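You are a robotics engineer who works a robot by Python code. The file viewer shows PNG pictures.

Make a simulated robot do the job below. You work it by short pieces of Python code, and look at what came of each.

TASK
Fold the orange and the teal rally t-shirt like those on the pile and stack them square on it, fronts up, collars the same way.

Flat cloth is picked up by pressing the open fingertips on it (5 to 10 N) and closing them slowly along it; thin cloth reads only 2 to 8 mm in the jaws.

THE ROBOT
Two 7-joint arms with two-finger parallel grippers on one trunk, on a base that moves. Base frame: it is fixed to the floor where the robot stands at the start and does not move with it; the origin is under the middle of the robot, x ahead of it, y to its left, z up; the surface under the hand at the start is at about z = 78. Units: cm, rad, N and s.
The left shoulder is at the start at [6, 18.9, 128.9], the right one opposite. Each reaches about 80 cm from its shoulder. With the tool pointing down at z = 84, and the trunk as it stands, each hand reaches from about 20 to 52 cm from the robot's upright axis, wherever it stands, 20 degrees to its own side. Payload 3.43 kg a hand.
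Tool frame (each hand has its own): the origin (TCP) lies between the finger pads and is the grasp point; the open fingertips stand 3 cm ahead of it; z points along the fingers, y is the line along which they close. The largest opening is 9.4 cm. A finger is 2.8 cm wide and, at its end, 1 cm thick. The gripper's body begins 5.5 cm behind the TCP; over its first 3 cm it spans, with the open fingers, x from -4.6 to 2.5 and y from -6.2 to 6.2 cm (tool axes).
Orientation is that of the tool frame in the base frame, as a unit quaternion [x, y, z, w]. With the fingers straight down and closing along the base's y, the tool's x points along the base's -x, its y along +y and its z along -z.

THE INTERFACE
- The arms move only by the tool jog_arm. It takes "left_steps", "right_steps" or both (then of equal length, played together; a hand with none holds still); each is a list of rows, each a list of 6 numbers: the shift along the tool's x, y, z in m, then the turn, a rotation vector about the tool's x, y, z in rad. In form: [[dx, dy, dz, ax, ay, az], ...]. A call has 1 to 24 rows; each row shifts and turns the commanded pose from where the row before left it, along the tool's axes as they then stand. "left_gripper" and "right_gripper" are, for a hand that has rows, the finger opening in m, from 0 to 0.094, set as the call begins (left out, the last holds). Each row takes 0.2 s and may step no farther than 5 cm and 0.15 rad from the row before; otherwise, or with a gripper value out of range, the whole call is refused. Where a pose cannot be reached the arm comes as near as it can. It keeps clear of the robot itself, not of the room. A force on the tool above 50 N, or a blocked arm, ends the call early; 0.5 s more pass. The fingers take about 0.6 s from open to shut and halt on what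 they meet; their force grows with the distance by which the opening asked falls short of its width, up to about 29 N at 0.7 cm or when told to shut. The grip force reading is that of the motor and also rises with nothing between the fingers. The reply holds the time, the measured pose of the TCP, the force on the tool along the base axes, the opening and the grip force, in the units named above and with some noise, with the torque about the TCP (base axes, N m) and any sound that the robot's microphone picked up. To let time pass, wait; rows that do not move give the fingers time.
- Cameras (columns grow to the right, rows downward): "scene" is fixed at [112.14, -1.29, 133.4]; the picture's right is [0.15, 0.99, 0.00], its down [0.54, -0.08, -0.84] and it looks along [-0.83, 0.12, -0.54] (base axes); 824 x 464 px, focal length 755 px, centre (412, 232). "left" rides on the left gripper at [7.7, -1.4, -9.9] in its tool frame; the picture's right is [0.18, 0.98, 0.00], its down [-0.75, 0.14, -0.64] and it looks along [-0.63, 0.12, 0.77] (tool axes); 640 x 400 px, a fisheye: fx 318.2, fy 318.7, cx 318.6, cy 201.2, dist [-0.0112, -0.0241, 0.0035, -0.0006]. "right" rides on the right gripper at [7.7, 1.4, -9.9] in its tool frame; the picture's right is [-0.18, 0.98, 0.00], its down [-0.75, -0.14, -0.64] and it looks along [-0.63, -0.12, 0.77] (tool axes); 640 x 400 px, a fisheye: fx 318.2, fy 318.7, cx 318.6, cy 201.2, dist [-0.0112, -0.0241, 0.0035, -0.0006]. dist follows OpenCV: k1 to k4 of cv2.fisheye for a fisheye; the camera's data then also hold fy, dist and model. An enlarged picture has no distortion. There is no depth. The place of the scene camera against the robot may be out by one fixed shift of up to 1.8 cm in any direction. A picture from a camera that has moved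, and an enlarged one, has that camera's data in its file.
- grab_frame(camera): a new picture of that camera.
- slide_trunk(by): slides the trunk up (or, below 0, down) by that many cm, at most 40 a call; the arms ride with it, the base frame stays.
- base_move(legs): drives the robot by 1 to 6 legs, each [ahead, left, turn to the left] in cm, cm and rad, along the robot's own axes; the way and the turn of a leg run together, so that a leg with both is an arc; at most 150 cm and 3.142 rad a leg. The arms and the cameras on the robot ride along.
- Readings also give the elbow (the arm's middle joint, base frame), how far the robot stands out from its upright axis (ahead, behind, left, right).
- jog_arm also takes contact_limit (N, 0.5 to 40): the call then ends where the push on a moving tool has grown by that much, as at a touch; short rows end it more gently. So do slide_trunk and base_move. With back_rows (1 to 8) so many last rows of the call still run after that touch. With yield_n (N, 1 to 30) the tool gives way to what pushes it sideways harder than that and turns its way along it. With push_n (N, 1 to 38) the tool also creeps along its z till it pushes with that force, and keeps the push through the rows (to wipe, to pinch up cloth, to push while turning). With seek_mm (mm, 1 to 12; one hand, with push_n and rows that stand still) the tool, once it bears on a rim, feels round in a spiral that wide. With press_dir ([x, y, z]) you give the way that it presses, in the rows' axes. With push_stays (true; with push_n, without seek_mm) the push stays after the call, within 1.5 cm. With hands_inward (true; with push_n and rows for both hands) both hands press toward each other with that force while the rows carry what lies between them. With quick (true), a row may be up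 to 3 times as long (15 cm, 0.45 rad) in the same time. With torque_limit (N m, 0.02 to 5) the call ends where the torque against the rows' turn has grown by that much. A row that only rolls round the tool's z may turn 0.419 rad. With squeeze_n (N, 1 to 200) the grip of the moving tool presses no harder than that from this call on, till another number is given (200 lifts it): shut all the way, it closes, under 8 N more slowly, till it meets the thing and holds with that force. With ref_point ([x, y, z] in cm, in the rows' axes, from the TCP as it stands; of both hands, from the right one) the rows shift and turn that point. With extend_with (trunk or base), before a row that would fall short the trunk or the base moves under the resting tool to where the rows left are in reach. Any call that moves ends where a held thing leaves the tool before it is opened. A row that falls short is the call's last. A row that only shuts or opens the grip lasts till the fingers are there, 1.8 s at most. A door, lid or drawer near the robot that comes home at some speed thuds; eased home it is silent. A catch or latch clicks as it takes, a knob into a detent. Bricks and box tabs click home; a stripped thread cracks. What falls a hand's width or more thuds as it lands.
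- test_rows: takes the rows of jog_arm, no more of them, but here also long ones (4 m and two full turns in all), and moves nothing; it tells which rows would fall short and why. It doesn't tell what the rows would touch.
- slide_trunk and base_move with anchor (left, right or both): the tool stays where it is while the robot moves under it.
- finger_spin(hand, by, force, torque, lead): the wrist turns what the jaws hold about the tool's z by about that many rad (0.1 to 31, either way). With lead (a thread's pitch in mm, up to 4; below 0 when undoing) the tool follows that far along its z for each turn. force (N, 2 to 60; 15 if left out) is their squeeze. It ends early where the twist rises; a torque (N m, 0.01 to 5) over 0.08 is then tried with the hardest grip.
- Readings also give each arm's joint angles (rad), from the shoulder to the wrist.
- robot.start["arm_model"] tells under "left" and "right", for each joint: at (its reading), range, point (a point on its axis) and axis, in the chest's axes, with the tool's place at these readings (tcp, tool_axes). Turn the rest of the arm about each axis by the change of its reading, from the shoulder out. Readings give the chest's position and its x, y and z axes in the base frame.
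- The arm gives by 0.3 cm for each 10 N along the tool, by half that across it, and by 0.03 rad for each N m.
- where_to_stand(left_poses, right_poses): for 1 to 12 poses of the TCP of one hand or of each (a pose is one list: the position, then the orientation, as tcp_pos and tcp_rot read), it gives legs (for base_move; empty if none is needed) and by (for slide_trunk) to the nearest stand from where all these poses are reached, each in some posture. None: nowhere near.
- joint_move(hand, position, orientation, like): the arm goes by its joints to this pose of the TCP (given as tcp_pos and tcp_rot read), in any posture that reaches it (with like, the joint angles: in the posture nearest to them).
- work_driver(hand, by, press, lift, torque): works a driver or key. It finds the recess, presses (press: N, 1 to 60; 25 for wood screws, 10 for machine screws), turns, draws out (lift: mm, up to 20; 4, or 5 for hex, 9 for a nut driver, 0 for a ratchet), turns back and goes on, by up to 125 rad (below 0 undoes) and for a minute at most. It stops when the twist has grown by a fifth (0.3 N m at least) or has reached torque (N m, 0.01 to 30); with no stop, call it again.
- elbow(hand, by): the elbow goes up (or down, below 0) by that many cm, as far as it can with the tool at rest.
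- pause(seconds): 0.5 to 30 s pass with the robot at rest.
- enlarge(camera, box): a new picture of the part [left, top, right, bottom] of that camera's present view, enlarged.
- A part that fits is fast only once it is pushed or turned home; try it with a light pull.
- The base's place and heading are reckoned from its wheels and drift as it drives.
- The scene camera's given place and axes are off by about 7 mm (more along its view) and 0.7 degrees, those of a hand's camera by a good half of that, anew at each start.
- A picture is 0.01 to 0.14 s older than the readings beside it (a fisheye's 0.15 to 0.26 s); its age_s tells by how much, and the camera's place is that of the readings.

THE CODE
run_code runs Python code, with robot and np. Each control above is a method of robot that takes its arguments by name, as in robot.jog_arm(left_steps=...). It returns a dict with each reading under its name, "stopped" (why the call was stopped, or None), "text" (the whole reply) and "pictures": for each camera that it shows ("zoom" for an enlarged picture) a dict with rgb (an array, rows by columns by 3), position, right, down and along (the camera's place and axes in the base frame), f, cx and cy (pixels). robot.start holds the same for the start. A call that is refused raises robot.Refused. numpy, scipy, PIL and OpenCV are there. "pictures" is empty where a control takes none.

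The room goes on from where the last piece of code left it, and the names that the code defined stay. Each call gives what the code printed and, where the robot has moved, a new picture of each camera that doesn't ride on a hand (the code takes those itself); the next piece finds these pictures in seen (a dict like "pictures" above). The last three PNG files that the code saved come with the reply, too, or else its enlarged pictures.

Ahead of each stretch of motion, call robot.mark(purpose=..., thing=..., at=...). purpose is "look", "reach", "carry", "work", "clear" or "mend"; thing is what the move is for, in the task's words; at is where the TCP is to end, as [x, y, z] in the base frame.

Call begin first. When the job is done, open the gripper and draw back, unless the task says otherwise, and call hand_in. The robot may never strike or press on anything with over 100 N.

Request:
begin()

```text
The code runs in /workdir/runs/start0.
clock: 0.0
left_tcp_pos: [40.29, 32.03, 102.47]
left_tcp_rot: [0.0, 1.0, 0.001, 0.003]
left_ft_force: [0.0, 0.0, 0.0]
left_torque: [0.0, 0.0, 0.0]
left_finger_gap: 9.41
left_grip_force: 0.0
left_joint angles: [0.365, 0.59, 0.408, 1.799, 0.0, 0.337, -0.367]
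left_elbow: [28.49, 27.5, 147.81]
right_tcp_pos: [34.49, -4.77, 106.09]
right_tcp_rot: [0.004, 1.0, -0.001, -0.003]
right_ft_force: [0.0, 0.0, 0.0]
right_torque: [0.0, 0.0, 0.0]
right_finger_gap: 9.41
right_grip_force: 0.0
right_joint angles: [-0.459, 0.386, 0.447, 1.997, 0.005, 0.316, 0.463]
right_elbow: [24.0, -10.0, 151.79]
trunk travel left (down, up): [-86.1, 12.9]
robot x, y, heading: [-0.04, -0.27, -0.0]
stands out: [45.0, 23.0, 38.0, 28.0]
chest position: [0.19, 0.11, 128.48]
chest axes: [[1.0, 0.0, -0.0016], [0.0, 1.0, -0.0009], [0.0016, 0.0009, 1.0]]
at 0 s; pictures: scene
```

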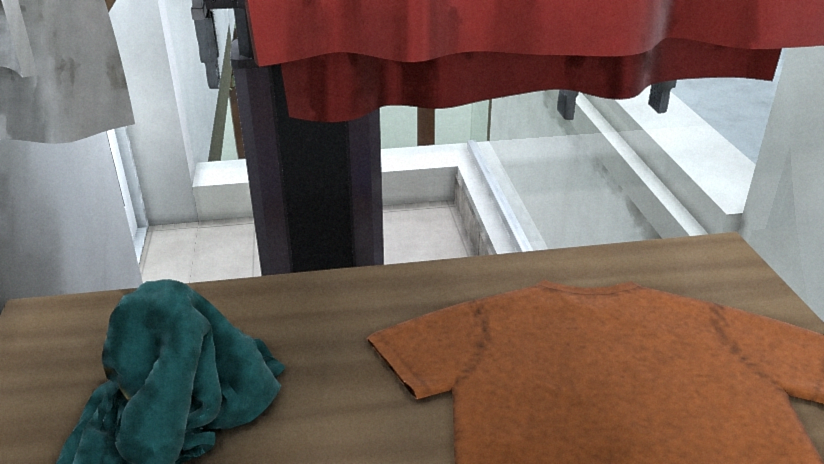

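```python
from PIL import Image
import json
def save(p,name):
    Image.fromarray(p['rgb']).save(name)
for k,v in robot.start.items():
    if k not in('pictures','text'): print(k, str(v)[:2500])
P={}
for c in ['left','right','scene']:
    r=robot.grab_frame(camera=c)
    P[c]=r['pictures'][c]
    save(P[c],c+'.png')
    print({k:v for k,v in P[c].items() if k!='rgb'})
```

```text
stopped None
clock 0.0
left_tcp_pos [40.29, 32.03, 102.47]
left_tcp_rot [0.0, 1.0, 0.001, 0.003]
left_ft_force [0.0, 0.0, 0.0]
left_torque [0.0, 0.0, 0.0]
left_finger_gap 9.41
left_grip_force 0.0
left_joint angles [0.365, 0.59, 0.408, 1.799, 0.0, 0.337, -0.367]
left_elbow [28.49, 27.5, 147.81]
right_tcp_pos [34.49, -4.77, 106.09]
right_tcp_rot [0.004, 1.0, -0.001, -0.003]
right_ft_force [0.0, 0.0, 0.0]
right_torque [0.0, 0.0, 0.0]
right_finger_gap 9.41
right_grip_force 0.0
right_joint angles [-0.459, 0.386, 0.447, 1.997, 0.005, 0.316, 0.463]
right_elbow [24.0, -10.0, 151.79]
trunk travel left (down, up) [-86.1, 12.9]
robot x, y, heading [-0.04, -0.27, -0.0]
stands out [45.0, 23.0, 38.0, 28.0]
chest position [0.19, 0.11, 128.48]
chest axes [[1.0, 0.0, -0.0016], [0.0, 1.0, -0.0009], [0.0016, 0.0009, 1.0]]
arm_model {'left': {'at': [0.36565, 0.58905, 0.40911, 1.80031, 0.0007, 0.33632, -0.36652], 'range': [[-2.25147, 2.25147], [-0.31416, 2.70526], [-0.45379, 1.65806], [0.03491, 2.56563], [-2.86234, 2.86234], [-2.00713, 0.95993], [-3.00197, 3.00197]], 'point': [[5.81, 18.78, -9.53], [5.8, 18.77, 0.47], [14.02, 21.91, 13.68], [28.22, 27.35, 19.4], [34.0, 29.56, 12.42], [39.81, 31.79, -4.89], [39.87, 31.81, -11.89]], 'axis': [[-0.0016, -0.0009, 1.0], [-0.3575, 0.9339, 0.0003], [-0.3575, 0.9339, 0.0003], [-0.3575, 0.9339, 0.0003], [-0.3157, -0.1211, 0.9411], [-0.3581, 0.9337, 0.0], [-0.008, -0.0031, 1.0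]], 'slides': [False, False, False, False, False, False, False], 'tcp': [39.98, 31.85, -25.38], 'tool_axes': [[-1.0, 0.0002, -0.008], [0.0001, 1.0, 0.0031], [0.008, 0.0031, -1.0]]}, 'right': {'at': [-0.4585, 0.38502, 0.44715, 1.99683, 0.00489, 0.31573, 0.46286], 'range': [[-2.25147, 2.25147], [-0.31416, 2.70526], [-0.45379, 1.65806], [0.03491, 2.56563], [-2.86234, 2.86234], [-2.00713, 0.95993], [-3.00197, 3.00197]], 'point': [[5.81, -18.99, -9.57], [5.8, -19.0, 0.43], [11.12, -16.37, 15.16], [23.73, -10.15, 23.31], [29.09, -7.5, 16.15], [34.19, -4.98, -1.34], [34.17, -4.98, -8.34]], 'axis': [[0.0016, 0.0009, -1.0], [-0.4426, 0.8967, 0.0001], [-0.4426, 0.8967, 0.0001], [-0.4426, 0.8967, 0.0001], [0.2772, 0.1369, -0.951], [-0.4384, 0.8988, 0.0016], [-0.002, 0.0008, -1.0]], 'slides': [False, False, False, False, False, False, False], 'tcp': [34.15, -4.97, -21.84], 'tool_axes': [[-1.0, 0.0091, 0.002], [0.0091, 1.0, 0.0008], [-0.002, 0.0008, -1.0]]}}
{'position': array([ 32.56,  30.63, 112.32]), 'right': array([-0.1852,  0.9827,  0.0015]), 'down': array([0.7497, 0.1404, 0.6468]), 'along': array([ 0.6353,  0.1209, -0.7627]), 'f': 318.2, 'cx': 318.6, 'cy': 201.2, 'fy': 318.7, 'dist': array([-0.0112, -0.0241,  0.0035, -0.0006]), 'model': 'fisheye', 'age_s': 0.194}
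{'position': array([ 26.9 ,  -3.24, 116.03]), 'right': array([ 1.914e-01,  9.815e-01, -5.000e-04]), 'down': array([ 0.7553, -0.147 ,  0.6387]), 'along': array([ 0.6268, -0.1226, -0.7695]), 'f': 318.2, 'cx': 318.6, 'cy': 201.2, 'fy': 318.7, 'dist': array([-0.0112, -0.0241,  0.0035, -0.0006]), 'model': 'fisheye', 'age_s': 0.208}
{'position': array([112.14,  -1.29, 133.4 ]), 'right': array([0.1456, 0.9893, 0.    ]), 'down': array([ 0.5372, -0.0791, -0.8397]), 'along': array([-0.8308,  0.1223, -0.543 ]), 'f': 754.6, 'cx': 412.0, 'cy': 232.0, 'age_s': 0.069}
at 0 s; pictures: left.png, right.png, scene.png
```

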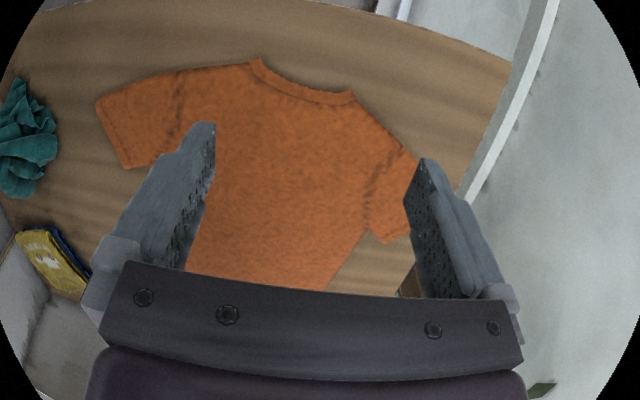

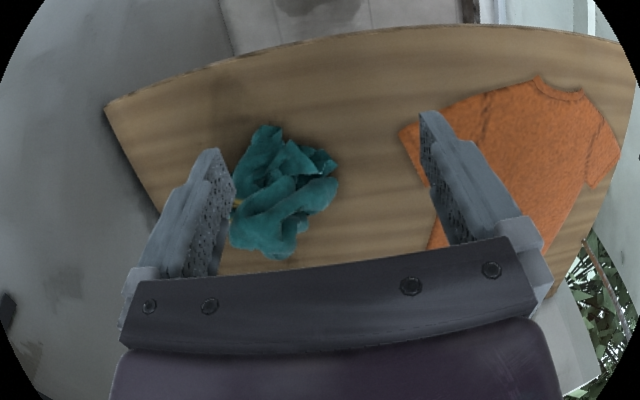

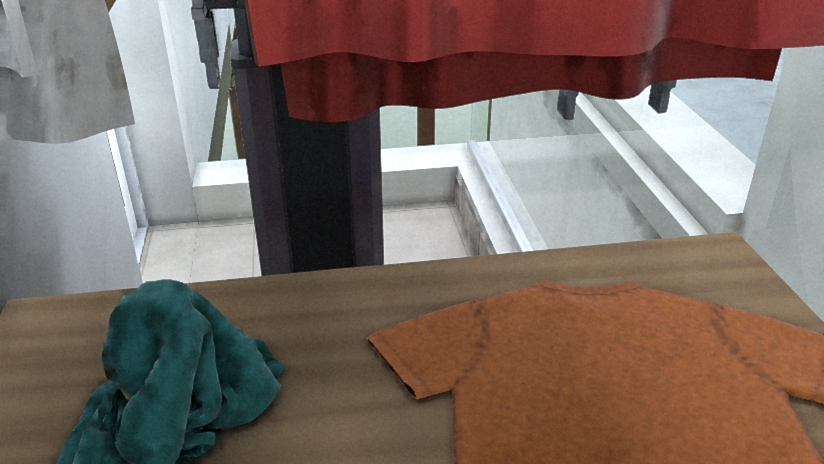

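```python
import cv2
from scipy.spatial.transform import Rotation as Rot
def proj(p,X):
    X=np.asarray(X,float); d=X-np.asarray(p['position'])
    x=d@np.asarray(p['right']); y=d@np.asarray(p['down']); z=d@np.asarray(p['along'])
    if p.get('model')=='fisheye':
        r=np.hypot(x,y); th=np.arctan2(r,z); k=p['dist']
        td=th*(1+k[0]*th**2+k[1]*th**4+k[2]*th**6+k[3]*th**8)
        s=td/np.maximum(r,1e-9)
        u=p['cx']+p['f']*x*s; v=p['cy']+p['fy']*y*s
        bad=th>1.45
    else:
        u=p['cx']+p['f']*x/z; v=p['cy']+p.get('fy',p['f'])*y/z; bad=z<=0
    u=np.where(bad,-1e4,u); v=np.where(bad,-1e4,v)
    return np.stack([u,v],-1)
def ray(p,u,v):
    a=(u-p['cx'])/p['f']; b=(v-p['cy'])/p.get('fy',p['f'])
    if p.get('model')=='fisheye':
        td=np.hypot(a,b); th=td; k=p['dist']
        for i in range(30):
            th=td/(1+k[0]*th**2+k[1]*th**4+k[2]*th**6+k[3]*th**8)
        s=np.sin(th)/max(td,1e-9); c=np.array([a*s,b*s,np.cos(th)])
    else: c=np.array([a,b,1.])
    d=c[0]*np.asarray(p['right'])+c[1]*np.asarray(p['down'])+c[2]*np.asarray(p['along'])
    return d/np.linalg.norm(d)
def hit(p,u,v,z=78.):
    d=ray(p,u,v); o=np.asarray(p['position']); return o+d*(z-o[2])/d[2]
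def tri(obs):
    A=np.zeros((3,3)); b=np.zeros(3)
    for p,u,v in obs:
        d=ray(p,u,v); M=np.eye(3)-np.outer(d,d); A+=M; b+=M@np.asarray(p['position'])
    X=np.linalg.solve(A,b)
    return X,[np.linalg.norm(np.cross(X-p['position'],ray(p,u,v))) for p,u,v in obs]
def ortho(p,z=78.,xr=(15,115),yr=(-70,80),s=7,grid=True,name=None):
    # picture: up=+x, left=+y (as the robot sees it)
    xs=np.arange(xr[1],xr[0],-1/s); ys=np.arange(yr[1],yr[0],-1/s)
    Xg,Yg=np.meshgrid(xs,ys,indexing='ij')
    uv=proj(p,np.stack([Xg,Yg,np.full_like(Xg,z)],-1)).astype(np.float32)
    im=cv2.remap(p['rgb'],uv[...,0],uv[...,1],cv2.INTER_CUBIC)
    if grid:
        im=im.copy(); ov=im.copy()
        for x in range(int(np.ceil(xr[0]/10)*10),int(xr[1])+1,10):
            r=int(round((xr[1]-x)*s)); cv2.line(ov,(0,r),(im.shape[1],r),(255,255,255),1)
        for y in range(int(np.ceil(yr[0]/10)*10),int(yr[1])+1,10):
            c=int(round((yr[1]-y)*s)); cv2.line(ov,(c,0),(c,im.shape[0]),(255,255,255),1)
        im=cv2.addWeighted(im,0.75,ov,0.25,0)
        for x in range(int(np.ceil(xr[0]/10)*10),int(xr[1])+1,10):
            r=int(round((xr[1]-x)*s)); cv2.putText(im,str(x),(2,r-2),0,0.45,(255,255,0),1)
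        for y in range(int(np.ceil(yr[0]/10)*10),int(yr[1])+1,10):
            c=int(round((yr[1]-y)*s)); cv2.putText(im,str(y),(c+2,12),0,0.45,(255,255,0),1)
    if name: Image.fromarray(im).save(name)
    return im
P0=dict(P)
for c in P: ortho(P[c],name='o_'+c+'.png')
```

```text
at 0 s; pictures: o_left.png, o_right.png, o_scene.png
```

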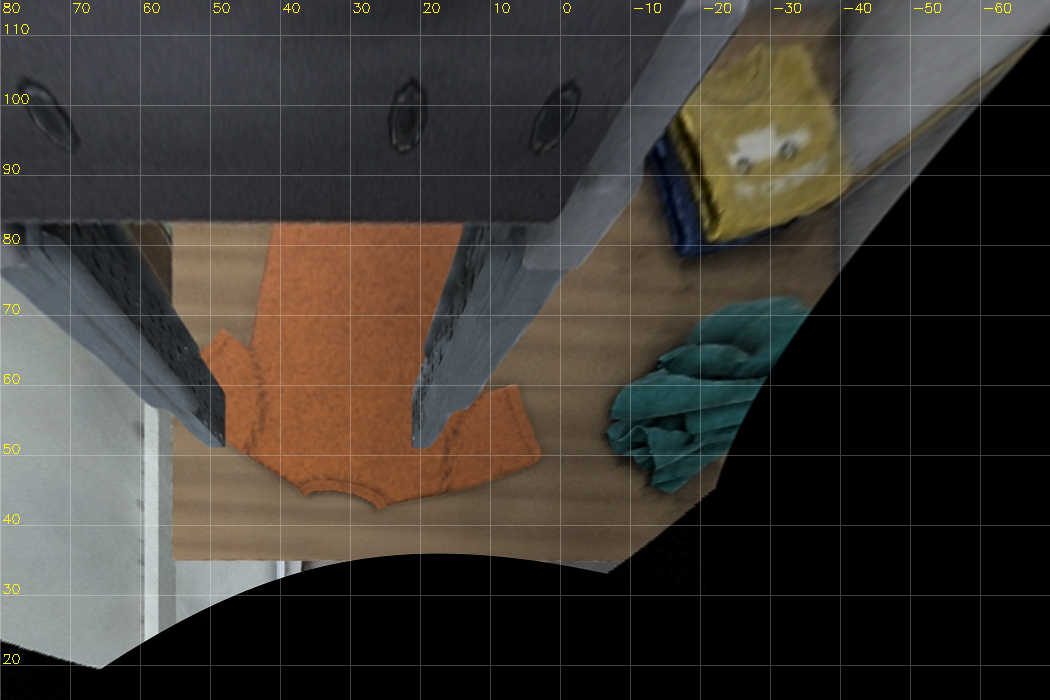

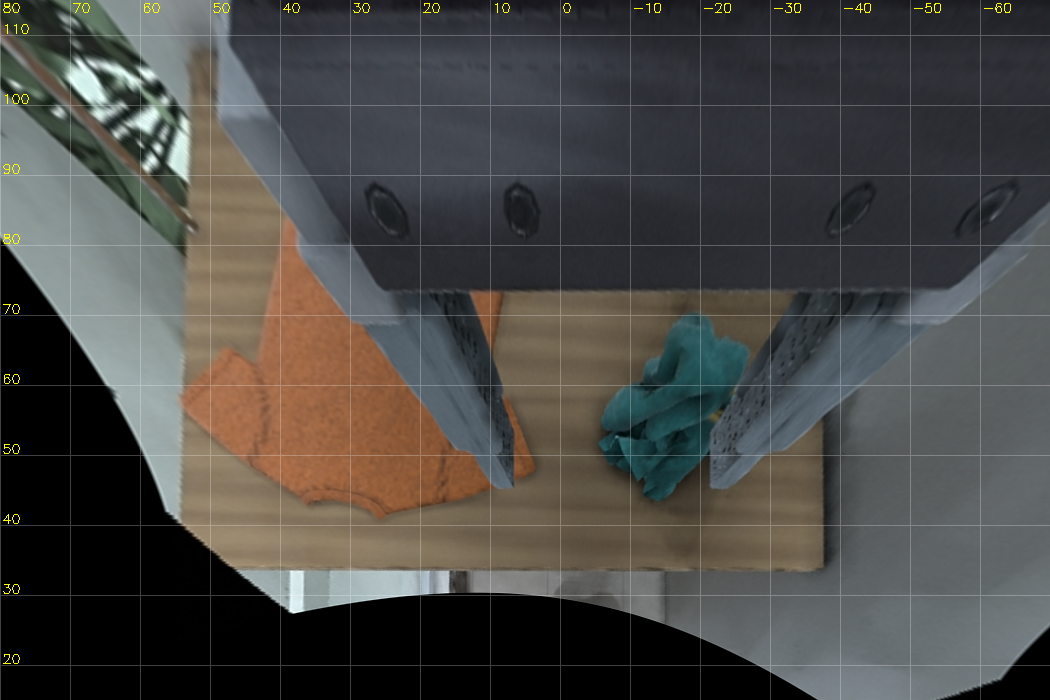

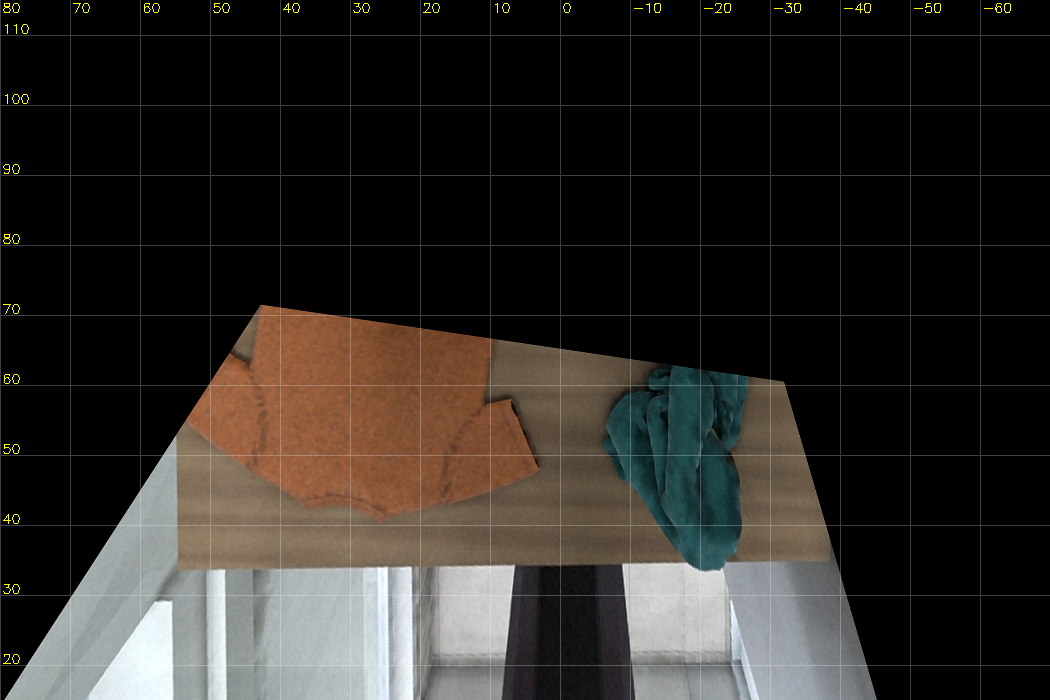

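```python
r=robot.enlarge(camera='left',box=[0,200,130,320]); Z1=r['pictures']['zoom']; save(Z1,'z1.png'); print({k:v for k,v in Z1.items() if k!='rgb'},Z1['rgb'].shape)
r=robot.enlarge(camera='scene',box=[0,0,412,232]); Z2=r['pictures']['zoom']; save(Z2,'z2.png')
r=robot.enlarge(camera='scene',box=[412,0,824,232]); Z3=r['pictures']['zoom']; save(Z3,'z3.png')
```

```text
{'position': array([ 32.56,  30.63, 112.32]), 'right': array([-0.1852,  0.9827,  0.0015]), 'down': array([0.7497, 0.1404, 0.6468]), 'along': array([ 0.6353,  0.1209, -0.7627]), 'f': 297.6, 'cx': 638.0, 'cy': 1.7, 'age_s': 0.194} (640, 640, 3)
at 0 s; pictures: z1.png, z2.png, z3.png
```

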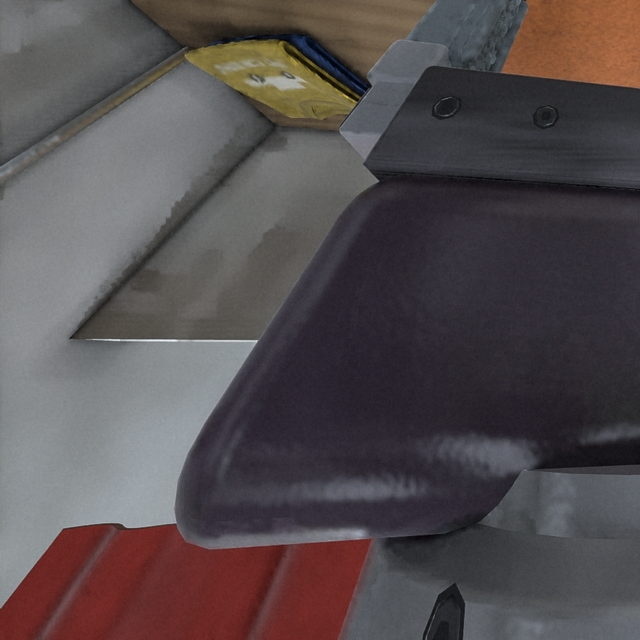

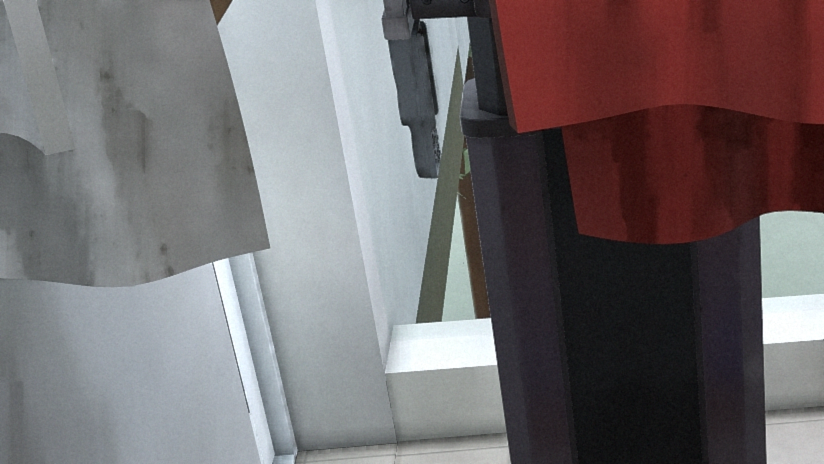

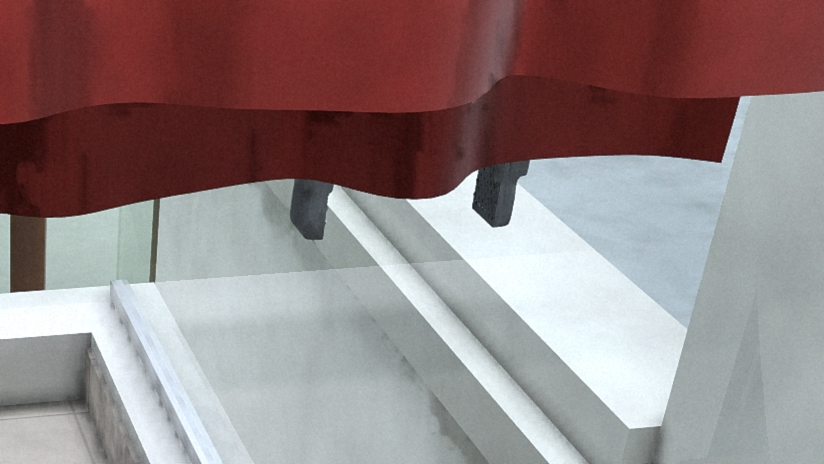

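```python
for (u,v) in [(63,528),(123,527),(370,541)]:
    print(ray(Z1,u,v))
for a in [(63,528),(123,527)]:
  for b in [(257,65),(289,117)]:
    print(a,b,tri([(Z1,*a),(P['scene'],*b)]))
r=robot.enlarge(camera='right',box=[0,250,130,400]); Z4=r['pictures']['zoom']; save(Z4,'z4.png'); print({k:v for k,v in Z4.items() if k!='rgb'},Z4['rgb'].shape)
r=robot.enlarge(camera='right',box=[520,250,640,400]); Z5=r['pictures']['zoom']; save(Z5,'z5.png'); print({k:v for k,v in Z5.items() if k!='rgb'},Z5['rgb'].shape)
r=robot.enlarge(camera='left',box=[15,220,95,300]); Z6=r['pictures']['zoom']; save(Z6,'z6.png'); print({k:v for k,v in Z6.items() if k!='rgb'},Z6['rgb'].shape)
```

```text
[ 0.82714389 -0.54555464  0.13491898]
[ 0.8547423  -0.49948997  0.14115725]
[ 0.9572552  -0.22578596  0.18078492]
(63, 528) (257, 65) (array([ 82.69719162,  -2.94177998, 121.546864  ]), [np.float64(1.0862729214922042), np.float64(1.0862729214921567)])
(63, 528) (289, 117) (array([ 82.41532428,  -2.18348771, 120.34484412]), [np.float64(0.11652084862419476), np.float64(0.11652084862421401)])
(123, 527) (257, 65) (array([ 87.92949447,  -2.45111906, 122.96940552]), [np.float64(1.5688086461980562), np.float64(1.5688086461980464)])
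(123, 527) (289, 117) (array([ 87.4628591 ,  -1.78911392, 121.8963585 ]), [np.float64(0.5608618604330666), np.float64(0.560861860433076)])
{'position': array([ 26.9 ,  -3.24, 116.03]), 'right': array([ 1.914e-01,  9.815e-01, -5.000e-04]), 'down': array([ 0.7553, -0.147 ,  0.6387]), 'along': array([ 0.6268, -0.1226, -0.7695]), 'f': 325.3, 'cx': 697.6, 'cy': -57.9, 'age_s': 0.208} (640, 640, 3)
{'position': array([ 26.9 ,  -3.24, 116.03]), 'right': array([ 1.914e-01,  9.815e-01, -5.000e-04]), 'down': array([ 0.7553, -0.147 ,  0.6387]), 'along': array([ 0.6268, -0.1226, -0.7695]), 'f': 326.0, 'cx': -59.3, 'cy': -59.3, 'age_s': 0.208} (640, 640, 3)
{'position': array([ 32.56,  30.63, 112.32]), 'right': array([-0.1852,  0.9827,  0.0015]), 'down': array([0.7497, 0.1404, 0.6468]), 'along': array([ 0.6353,  0.1209, -0.7627]), 'f': 837.7, 'cx': 1362.2, 'cy': 68.2, 'age_s': 0.194} (640, 640, 3)
at 0 s; pictures: z4.png, z5.png, z6.png
```

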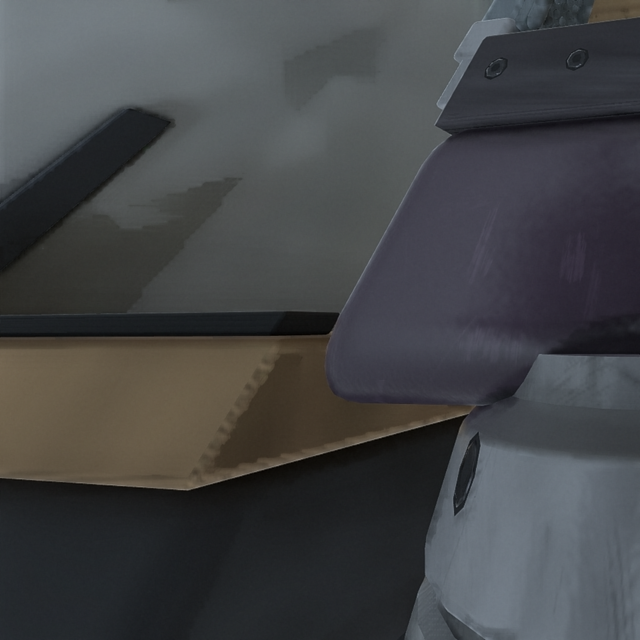

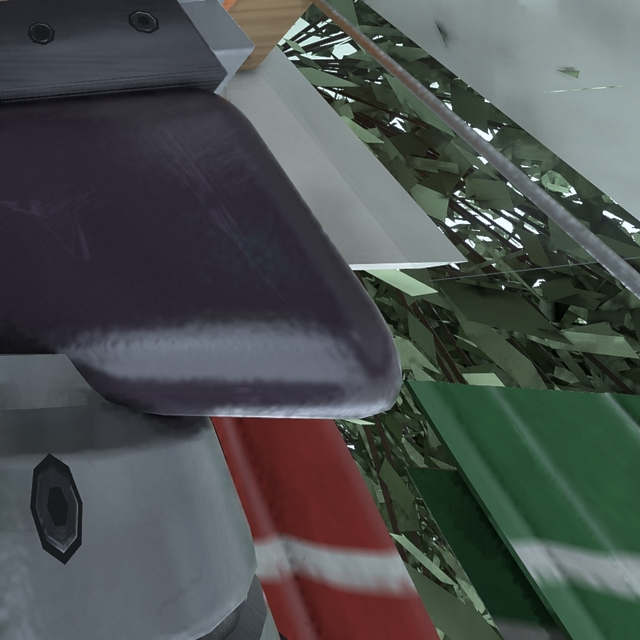

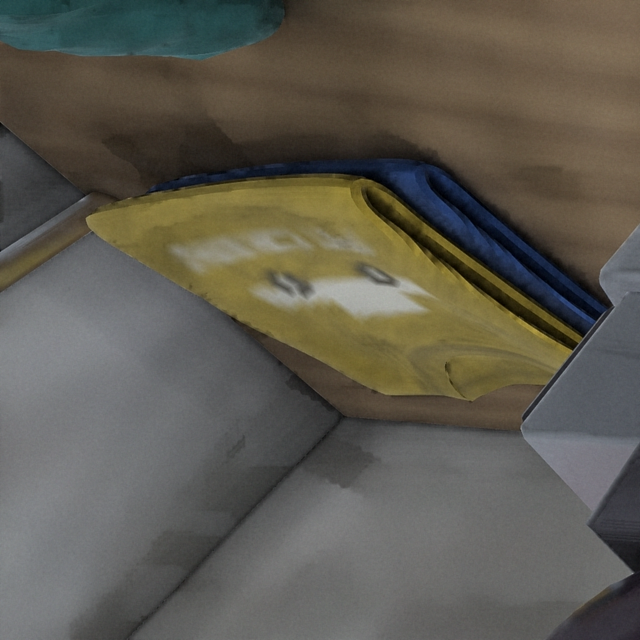

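```python
r=robot.enlarge(camera='right',box=[200,0,520,80]); Z7=r['pictures']['zoom']; save(Z7,'z7.png'); print({k:v for k,v in Z7.items() if k!='rgb'},Z7['rgb'].shape)
r=robot.enlarge(camera='right',box=[210,115,360,265]); Z8=r['pictures']['zoom']; save(Z8,'z8.png')
r=robot.enlarge(camera='scene',box=[30,270,330,464]); Z9=r['pictures']['zoom']; save(Z9,'z9.png')
def Rtool(yaw=0,tilt=0,roll=0):
    # fingers down, leaning by tilt (deg) toward the heading yaw (deg); roll about the tool's z
    R0=Rot.from_quat([0,1,0,0])
    return Rot.from_euler('z',yaw,degrees=True)*Rot.from_euler('y',-tilt,degrees=True)*R0*Rot.from_euler('z',roll,degrees=True)
print(Rtool(0,25).as_matrix())
for t in [0,15,25,35]:
    for x in [80,88,95,103]:
        try:
            r=robot.where_to_stand(left_poses=[[x,30,81]+list(Rtool(0,t).as_quat())])
            print(t,x,r['text'][:200])
        except Exception as e: print(t,x,e)
```

```text
{'position': array([ 26.9 ,  -3.24, 116.03]), 'right': array([ 1.914e-01,  9.815e-01, -5.000e-04]), 'down': array([ 0.7553, -0.147 ,  0.6387]), 'along': array([ 0.6268, -0.1226, -0.7695]), 'f': 460.5, 'cx': 214.8, 'cy': 624.7, 'age_s': 0.208} (640, 640, 3)
[[-0.90630779  0.          0.42261826]
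 [ 0.          1.          0.        ]
 [-0.42261826  0.         -0.90630779]]
0 80 legs: [[30.0, 7.5, 0.0]]
by: -10.0
0 88 legs: [[37.5, 7.5, 0.0]]
by: -10.0
0 95 legs: [[37.5, 15.0, 0.0], [0.0, 0.0, -0.262]]
by: -20.0
0 103 legs: [[37.5, 15.0, 0.0], [0.0, 0.0, -0.262]]
by: -20.0
15 80 legs: [[22.5, 7.5, 0.0]]
by: -20.0
15 88 legs: [[30.0, 7.5, 0.0]]
by: -20.0
15 95 legs: [[37.5, 7.5, 0.0]]
by: -20.0
15 103 legs: [[37.5, 15.0, 0.0], [0.0, 0.0, -0.262]]
by: -30.0
25 80 legs: [[22.5, 7.5, 0.0]]
by: -10.0
25 88 legs: [[30.0, 7.5, 0.0]]
by: -10.0
25 95 legs: [[37.5, 7.5, 0.0]]
by: -10.0
25 103 legs: [[37.5, 7.5, 0.0], [0.0, 0.0, -0.262]]
by: -20.0
35 80 legs: [[22.5, 0.0, 0.0]]
by: -10.0
35 88 legs: [[30.0, 0.0, 0.0]]
by: -10.0
35 95 legs: [[37.5, 0.0, 0.0]]
by: -10.0
35 103 legs: [[37.5, 0.0, 0.0], [0.0, 0.0, -0.262]]
by: -20.0
at 0 s; pictures: scene, z7.png, z8.png, z9.png
```

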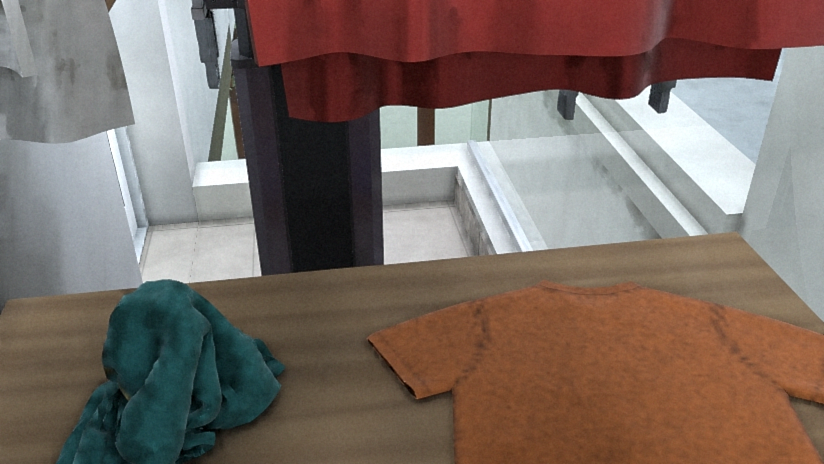

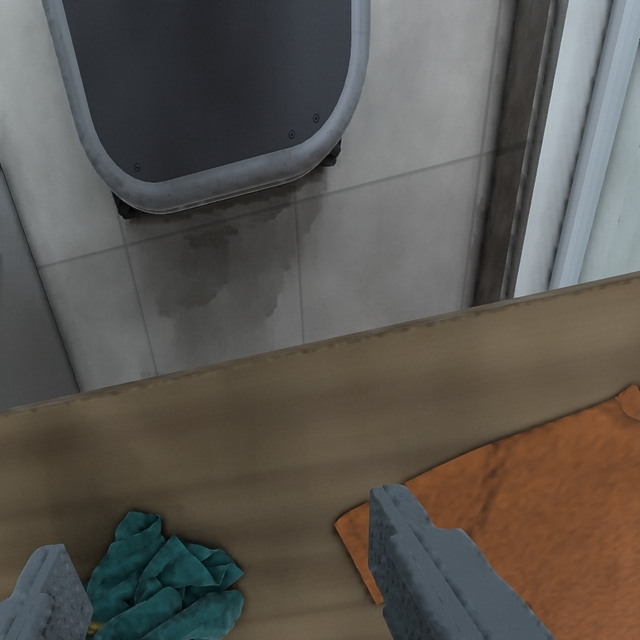

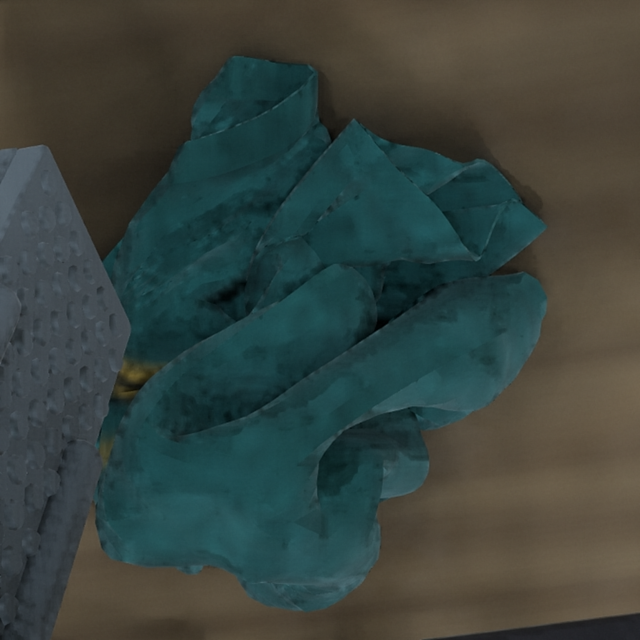

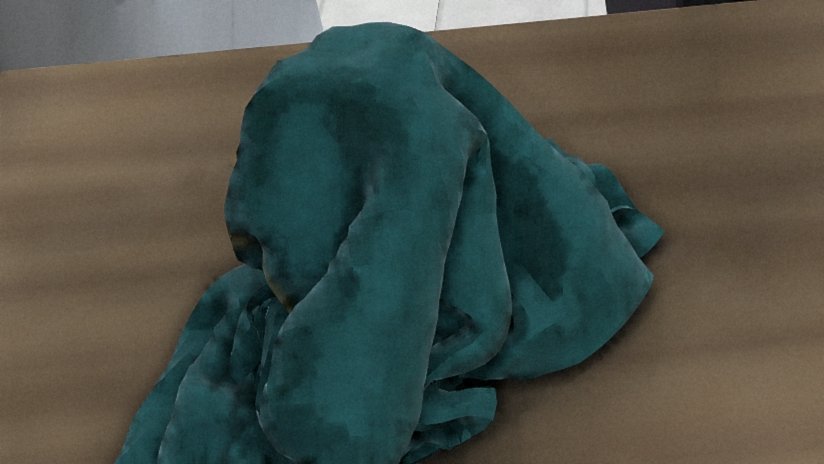

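```python
for nm,(u,v,z) in {'base fl':(335,160,5),'base fr':(122,215,5),'base top f':(250,190,20),'curb':(465,300,0),'curb2':(495,50,0),'wallR':(78,390,0),'wallR2':(3,170,0),'edge':(300,347,78)}.items():
    print(nm,hit(Z7,u,v,z).round(1))
AM=robot.start['arm_model']
def fk(side,q):
    m=AM[side]; R=np.eye(3); t=np.zeros(3); pts=[]; axs=[]
    for i in range(7):
        p=np.array(m['point'][i]); a=np.array(m['axis'][i]); a=a/np.linalg.norm(a)
        pts.append(R@p+t); axs.append(R@a)
        Ri=Rot.from_rotvec(a*(q[i]-m['at'][i])).as_matrix()
        t=R@(p-Ri@p)+t; R=R@Ri
    return R@np.array(m['tcp'])+t, R@np.array(m['tool_axes']).T, np.array(pts), np.array(axs)
from scipy.optimize import least_squares
def ik(side,pos,Rm,chest,q0=None,head=0):
    Rz=Rot.from_euler('z',head).as_matrix()
    pos=Rz.T@(np.array(pos)-np.array(chest)); Rm=Rz.T@Rm
    m=AM[side]; lo,hi=np.array(m['range']).T
    q0=np.array(m['at'] if q0 is None else q0)
    def f(q):
        p,R,_,_=fk(side,q)
        return np.r_[p-pos,20*Rot.from_matrix(R@Rm.T).as_rotvec(),0.02*(q-q0)]
    s=least_squares(f,np.clip(q0,lo+.03,hi-.03),bounds=(lo+.02,hi-.02))
    return s.x,np.linalg.norm(s.fun[:3]),np.linalg.norm(s.fun[3:6])/20
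print(fk('left',AM['left']['at'])[:2])
for cz in [128,118,110,104,98]:
    out=[]
    for t in [0,15,25,35,45]:
        best=0
        for x in np.arange(45,90,2.):
            q,e,er=ik('left',[x,19,81],Rtool(0,t).as_matrix(),[0,0,cz])
            if e<.2 and er<.02: best=x
        out.append(best)
    print(cz,out)
```

```text
base fl [20.2 18.9  5. ]
base fr [ 19.9 -19.    5. ]
base top f [21.9  3.1 20. ]
curb [45.8 45.7  0. ]
curb2 [12.1 45.5  0. ]
wallR [ 46.5 -39.2   0. ]
wallR2 [  9.7 -38.8   0. ]
edge [33.7  1.6 78. ]
(array([ 39.98,  31.85, -25.38]), array([[-1.0e+00,  1.0e-04,  8.0e-03],
       [ 2.0e-04,  1.0e+00,  3.1e-03],
       [-8.0e-03,  3.1e-03, -1.0e+00]]))
128 [np.float64(59.0), np.float64(63.0), np.float64(65.0), np.float64(67.0), np.float64(69.0)]
118 [np.float64(61.0), np.float64(67.0), np.float64(71.0), np.float64(73.0), np.float64(75.0)]
110 [np.float64(61.0), np.float64(69.0), np.float64(73.0), np.float64(75.0), np.float64(77.0)]
104 [np.float64(61.0), np.float64(69.0), np.float64(73.0), np.float64(75.0), np.float64(79.0)]
98 [np.float64(57.0), np.float64(69.0), np.float64(73.0), np.float64(77.0), np.float64(79.0)]
at 0 s; pictures: none, as the robot has not moved
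```

```python
r=robot.enlarge(camera='right',box=[60,0,600,30]); Z7=r['pictures']['zoom']; save(Z7,'z7.png'); print({k:v for k,v in Z7.items() if k!='rgb'},Z7['rgb'].shape)
r=robot.enlarge(camera='left',box=[0,0,400,30]); Z8=r['pictures']['zoom']; save(Z8,'z8.png'); print({k:v for k,v in Z8.items() if k!='rgb'},Z8['rgb'].shape)
```

```text
{'position': array([ 26.9 ,  -3.24, 116.03]), 'right': array([ 1.914e-01,  9.815e-01, -5.000e-04]), 'down': array([ 0.7553, -0.147 ,  0.6387]), 'along': array([ 0.6268, -0.1226, -0.7695]), 'f': 178.0, 'cx': 258.2, 'cy': 381.5, 'age_s': 0.208} (640, 640, 3)
{'position': array([ 32.56,  30.63, 112.32]), 'right': array([-0.1852,  0.9827,  0.0015]), 'down': array([0.7497, 0.1404, 0.6468]), 'along': array([ 0.6353,  0.1209, -0.7627]), 'f': 260.9, 'cx': 559.3, 'cy': 559.3, 'age_s': 0.194} (640, 640, 3)
at 0 s; pictures: z7.png, z8.png
```

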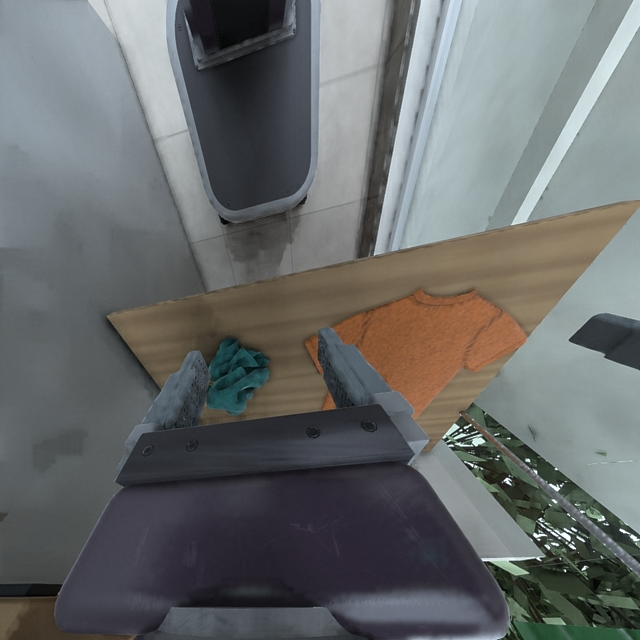

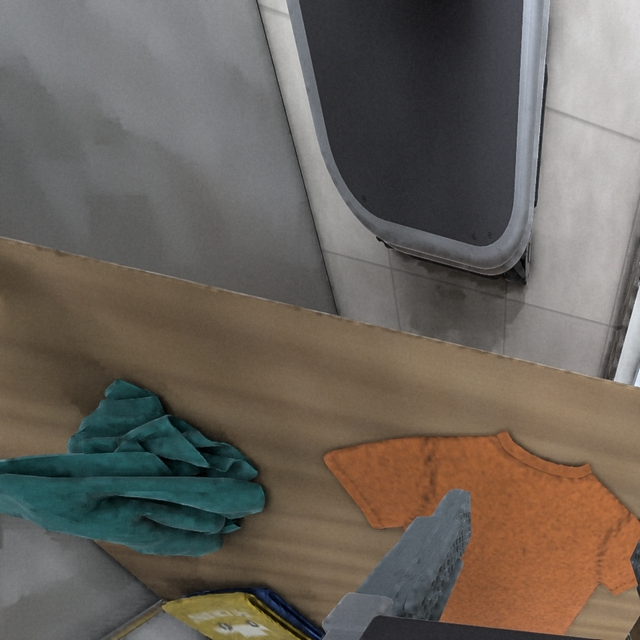

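```python
def yz(p,u,v):
    d=ray(p,u,v); return np.array(p['position'])[1:], d[1:]
def inter(a,b):
    t=np.linalg.solve(np.c_[a[1],-b[1]],b[0]-a[0]); return a[0]+t[0]*a[1]
print('rail yz',inter(yz(P0['left'],530,70),yz(Z7,565,130)))
print('rail yz scene',inter(yz(P0['left'],530,70),yz(P0['scene'],645,170)), inter(yz(Z7,565,130),yz(P0['scene'],645,170)))
for c,b in [('left',[80,40,440,300]),('scene',[350,230,824,464]),('right',[385,55,635,305])]:
    r=robot.enlarge(camera=c,box=b); Z=r['pictures']['zoom']; P0['z'+c]=Z
    ortho(Z,xr=(35,95),yr=(-5,62),s=13,name='o_%s.png'%c)
```

```text
rail yz [125.94675126  -5.59420256]
rail yz scene [125.16353444  -4.6253027 ] [126.70657172  -6.30954338]
at 0 s; pictures: o_left.png, o_scene.png, o_right.png
```

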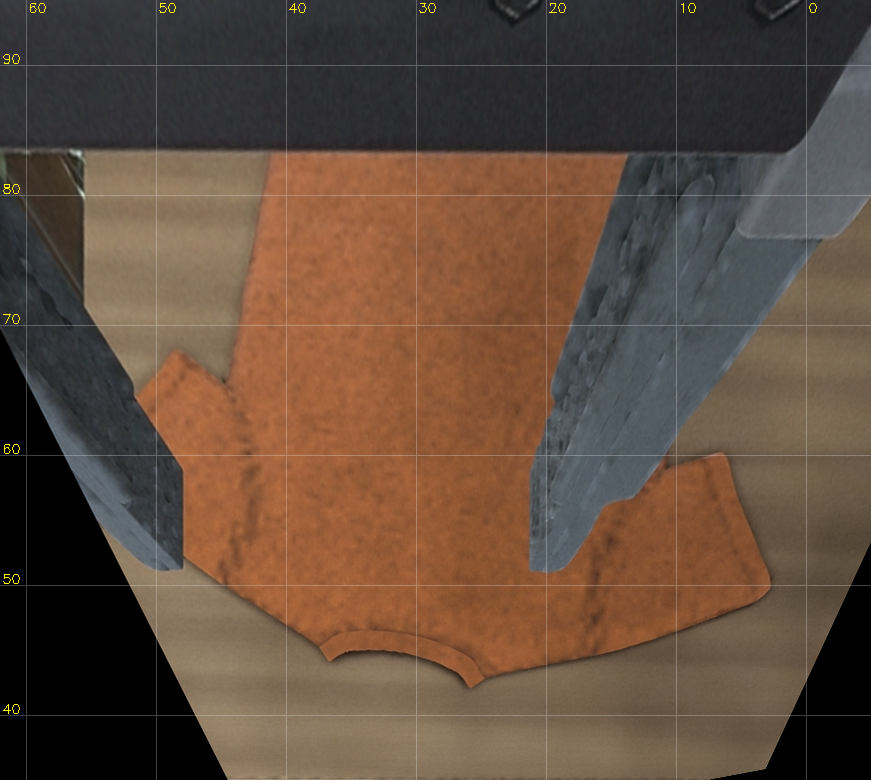

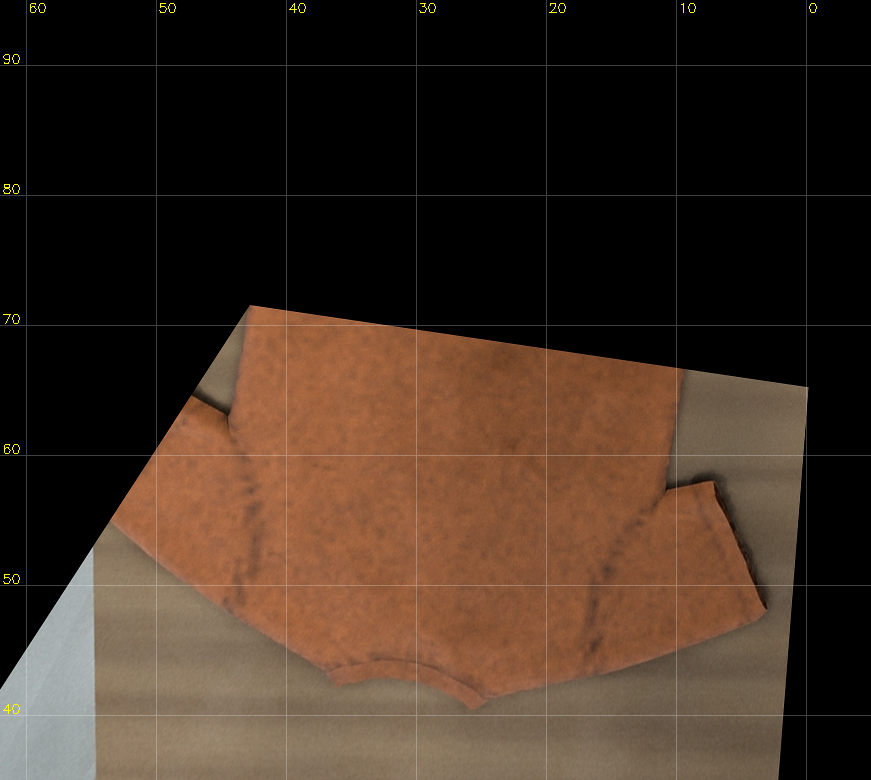

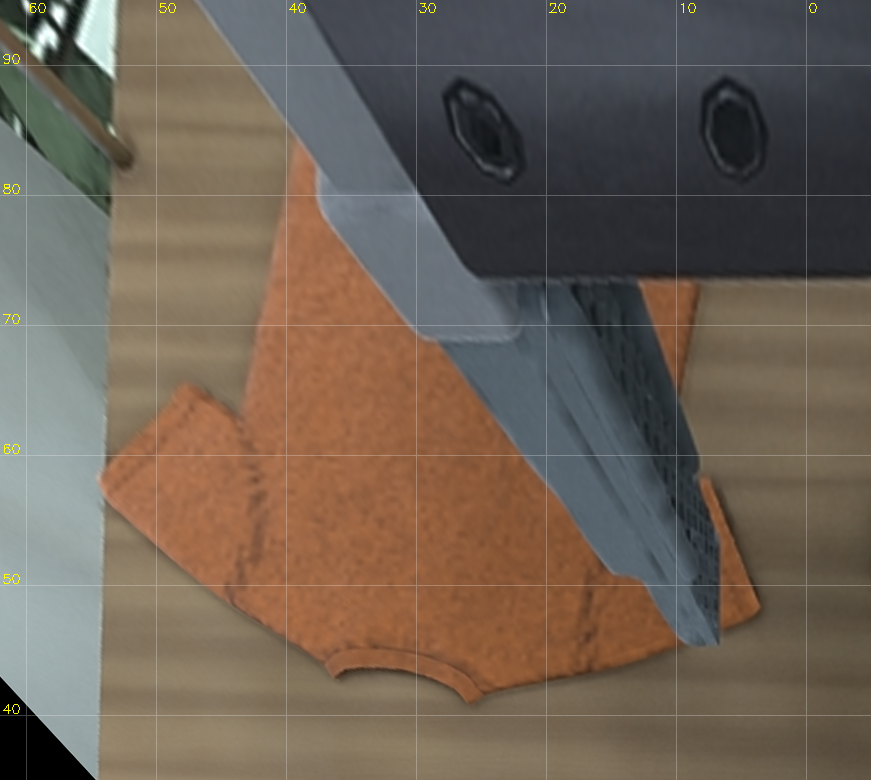

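```python
r=robot.enlarge(camera='left',box=[0,100,40,400]); Za=r['pictures']['zoom']; save(Za,'z7.png'); print({k:v for k,v in Za.items() if k!='rgb'},Za['rgb'].shape)
r=robot.enlarge(camera='right',box=[0,100,60,400]); Zb=r['pictures']['zoom']; save(Zb,'z8.png'); print({k:v for k,v in Zb.items() if k!='rgb'},Zb['rgb'].shape)
def hity(p,u,v,y):
    d=ray(p,u,v); o=np.asarray(p['position']); return o+d*(y-o[1])/d[1]
for uv in [(0,325),(330,322),(190,490),(470,408),(170,120),(130,108),(0,250)]:
    print(uv,hity(Z4,*uv,-39).round(1))
print('pole R',hit(Z6,92,198,78), hit(Z1,186,50,78))
```

```text
{'position': array([ 32.56,  30.63, 112.32]), 'right': array([-0.1852,  0.9827,  0.0015]), 'down': array([0.7497, 0.1404, 0.6468]), 'along': array([ 0.6353,  0.1209, -0.7627]), 'f': 233.9, 'cx': 501.4, 'cy': 138.2, 'age_s': 0.194} (640, 640, 3)
{'position': array([ 26.9 ,  -3.24, 116.03]), 'right': array([ 1.914e-01,  9.815e-01, -5.000e-04]), 'down': array([ 0.7553, -0.147 ,  0.6387]), 'along': array([ 0.6268, -0.1226, -0.7695]), 'f': 233.9, 'cx': 501.4, 'cy': 138.2, 'age_s': 0.208} (640, 640, 3)
(0, 325) [ 43.4 -39.  115.8]
(330, 322) [ 59.8 -39.  115.4]
(190, 490) [ 57.  -39.  121.8]
(470, 408) [ 82.1 -39.  121.1]
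(170, 120) [ 41.4 -39.  107.7]
(130, 108) [ 39.6 -39.  107.7]
(0, 250) [ 41.  -39.  113.6]
pole R [ 85.85479494 -38.93414086  78.        ] [ 86.54922558 -39.51007293  78.        ]
at 0 s; pictures: z7.png, z8.png
```

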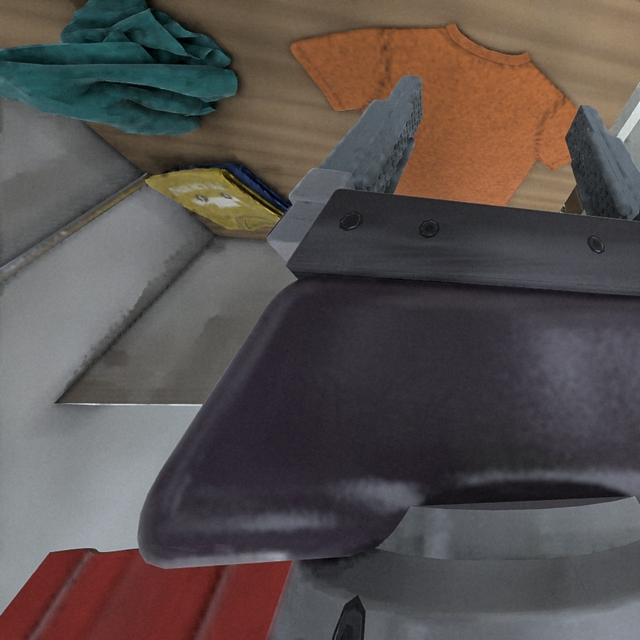

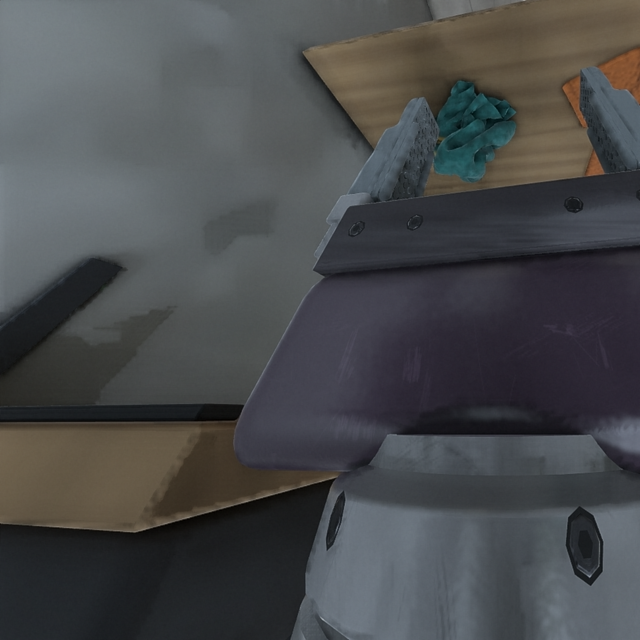

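```python
S={}
def upd(r):
    for k,v in r.items():
        if k not in('pictures',): S[k]=v
    return r
upd(robot.start)
def pose(side): return np.array(S[side+'_tcp_pos'],float),Rot.from_quat(S[side+'_tcp_rot'])
def show(r=None):
    if r is not None and r.get('stopped'): print('STOPPED',r['stopped'])
    for s in('left','right'):
        p,R=pose(s); print(s,p.round(2),'z',R.as_matrix()[:,2].round(2),'y',R.as_matrix()[:,1].round(2),'F',S[s+'_ft_force'],'gap',S[s+'_finger_gap'],'g',S[s+'_grip_force'],'elb',S[s+'_elbow'],'q',np.round(S[s+'_joint angles'],2))
    print('base',S['robot x, y, heading'],'chest',S['chest position'],'t',S['clock'])
def snap(c,name=None):
    p=robot.grab_frame(camera=c)['pictures'][c]
    if name: save(p,name)
    return p
def zoom(c,box,name=None):
    p=robot.enlarge(camera=c,box=[int(b) for b in box])['pictures']['zoom']
    if name: save(p,name)
    return p
robot.mark(purpose='reach',thing='orange t-shirt',at=[60,47,102])
r=upd(robot.base_move(legs=[[20,15,0]])); print(r['text']); show(r)
P1={c:snap(c) for c in['left','right']}
save(P1['left'],'a.png'); save(P1['right'],'b.png')
P1['shelf']=zoom('right',[0,250,130,400],'c.png')
```

```text
clock: 2.5
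left_tcp_pos: [60.65, 47.17, 102.52]
left_tcp_rot: [0.0, 1.0, 0.0, 0.003]
left_ft_force: [-0.1, 0.1, 0.4]
left_torque: [-0.01, -0.01, 0.0]
left_finger_gap: 9.41
left_grip_force: 0.1
left_joint angles: [0.367, 0.588, 0.408, 1.801, 0.002, 0.337, -0.368]
left_elbow: [48.79, 42.6, 147.9]
right_tcp_pos: [54.81, 10.35, 106.09]
right_tcp_rot: [0.004, 1.0, -0.001, -0.003]
right_ft_force: [0.0, -0.3, -0.1]
right_torque: [0.04, 0.0, -0.01]
right_finger_gap: 9.41
right_grip_force: 0.1
right_joint angles: [-0.459, 0.386, 0.447, 1.997, 0.003, 0.316, 0.466]
right_elbow: [44.4, 5.2, 151.7]
trunk travel left (down, up): [-86.1, 12.9]
robot x, y, heading: [20.23, 14.78, -0.002]
stands out: [45.0, 25.0, 38.0, 28.0]
chest position: [20.6, 15.27, 128.48]
chest axes: [[1.0, -0.0005, -0.0015], [0.0005, 1.0, -0.0008], [0.0015, 0.0008, 1.0]]
left [ 60.65  47.17 102.52] z [ 0.01  0.   -1.  ] y [0. 1. 0.] F [-0.1, 0.1, 0.4] gap 9.41 g 0.1 elb [48.79, 42.6, 147.9] q [ 0.37  0.59  0.41  1.8   0.    0.34 -0.37]
right [ 54.81  10.35 106.09] z [-0.01 -0.   -1.  ] y [ 0.01  1.   -0.  ] F [0.0, -0.3, -0.1] gap 9.41 g 0.1 elb [44.4, 5.2, 151.7] q [-0.46  0.39  0.45  2.    0.    0.32  0.47]
base [20.23, 14.78, -0.002] chest [20.6, 15.27, 128.48] t 2.5
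at 2 s; pictures: scene, a.png, b.png, c.png
```

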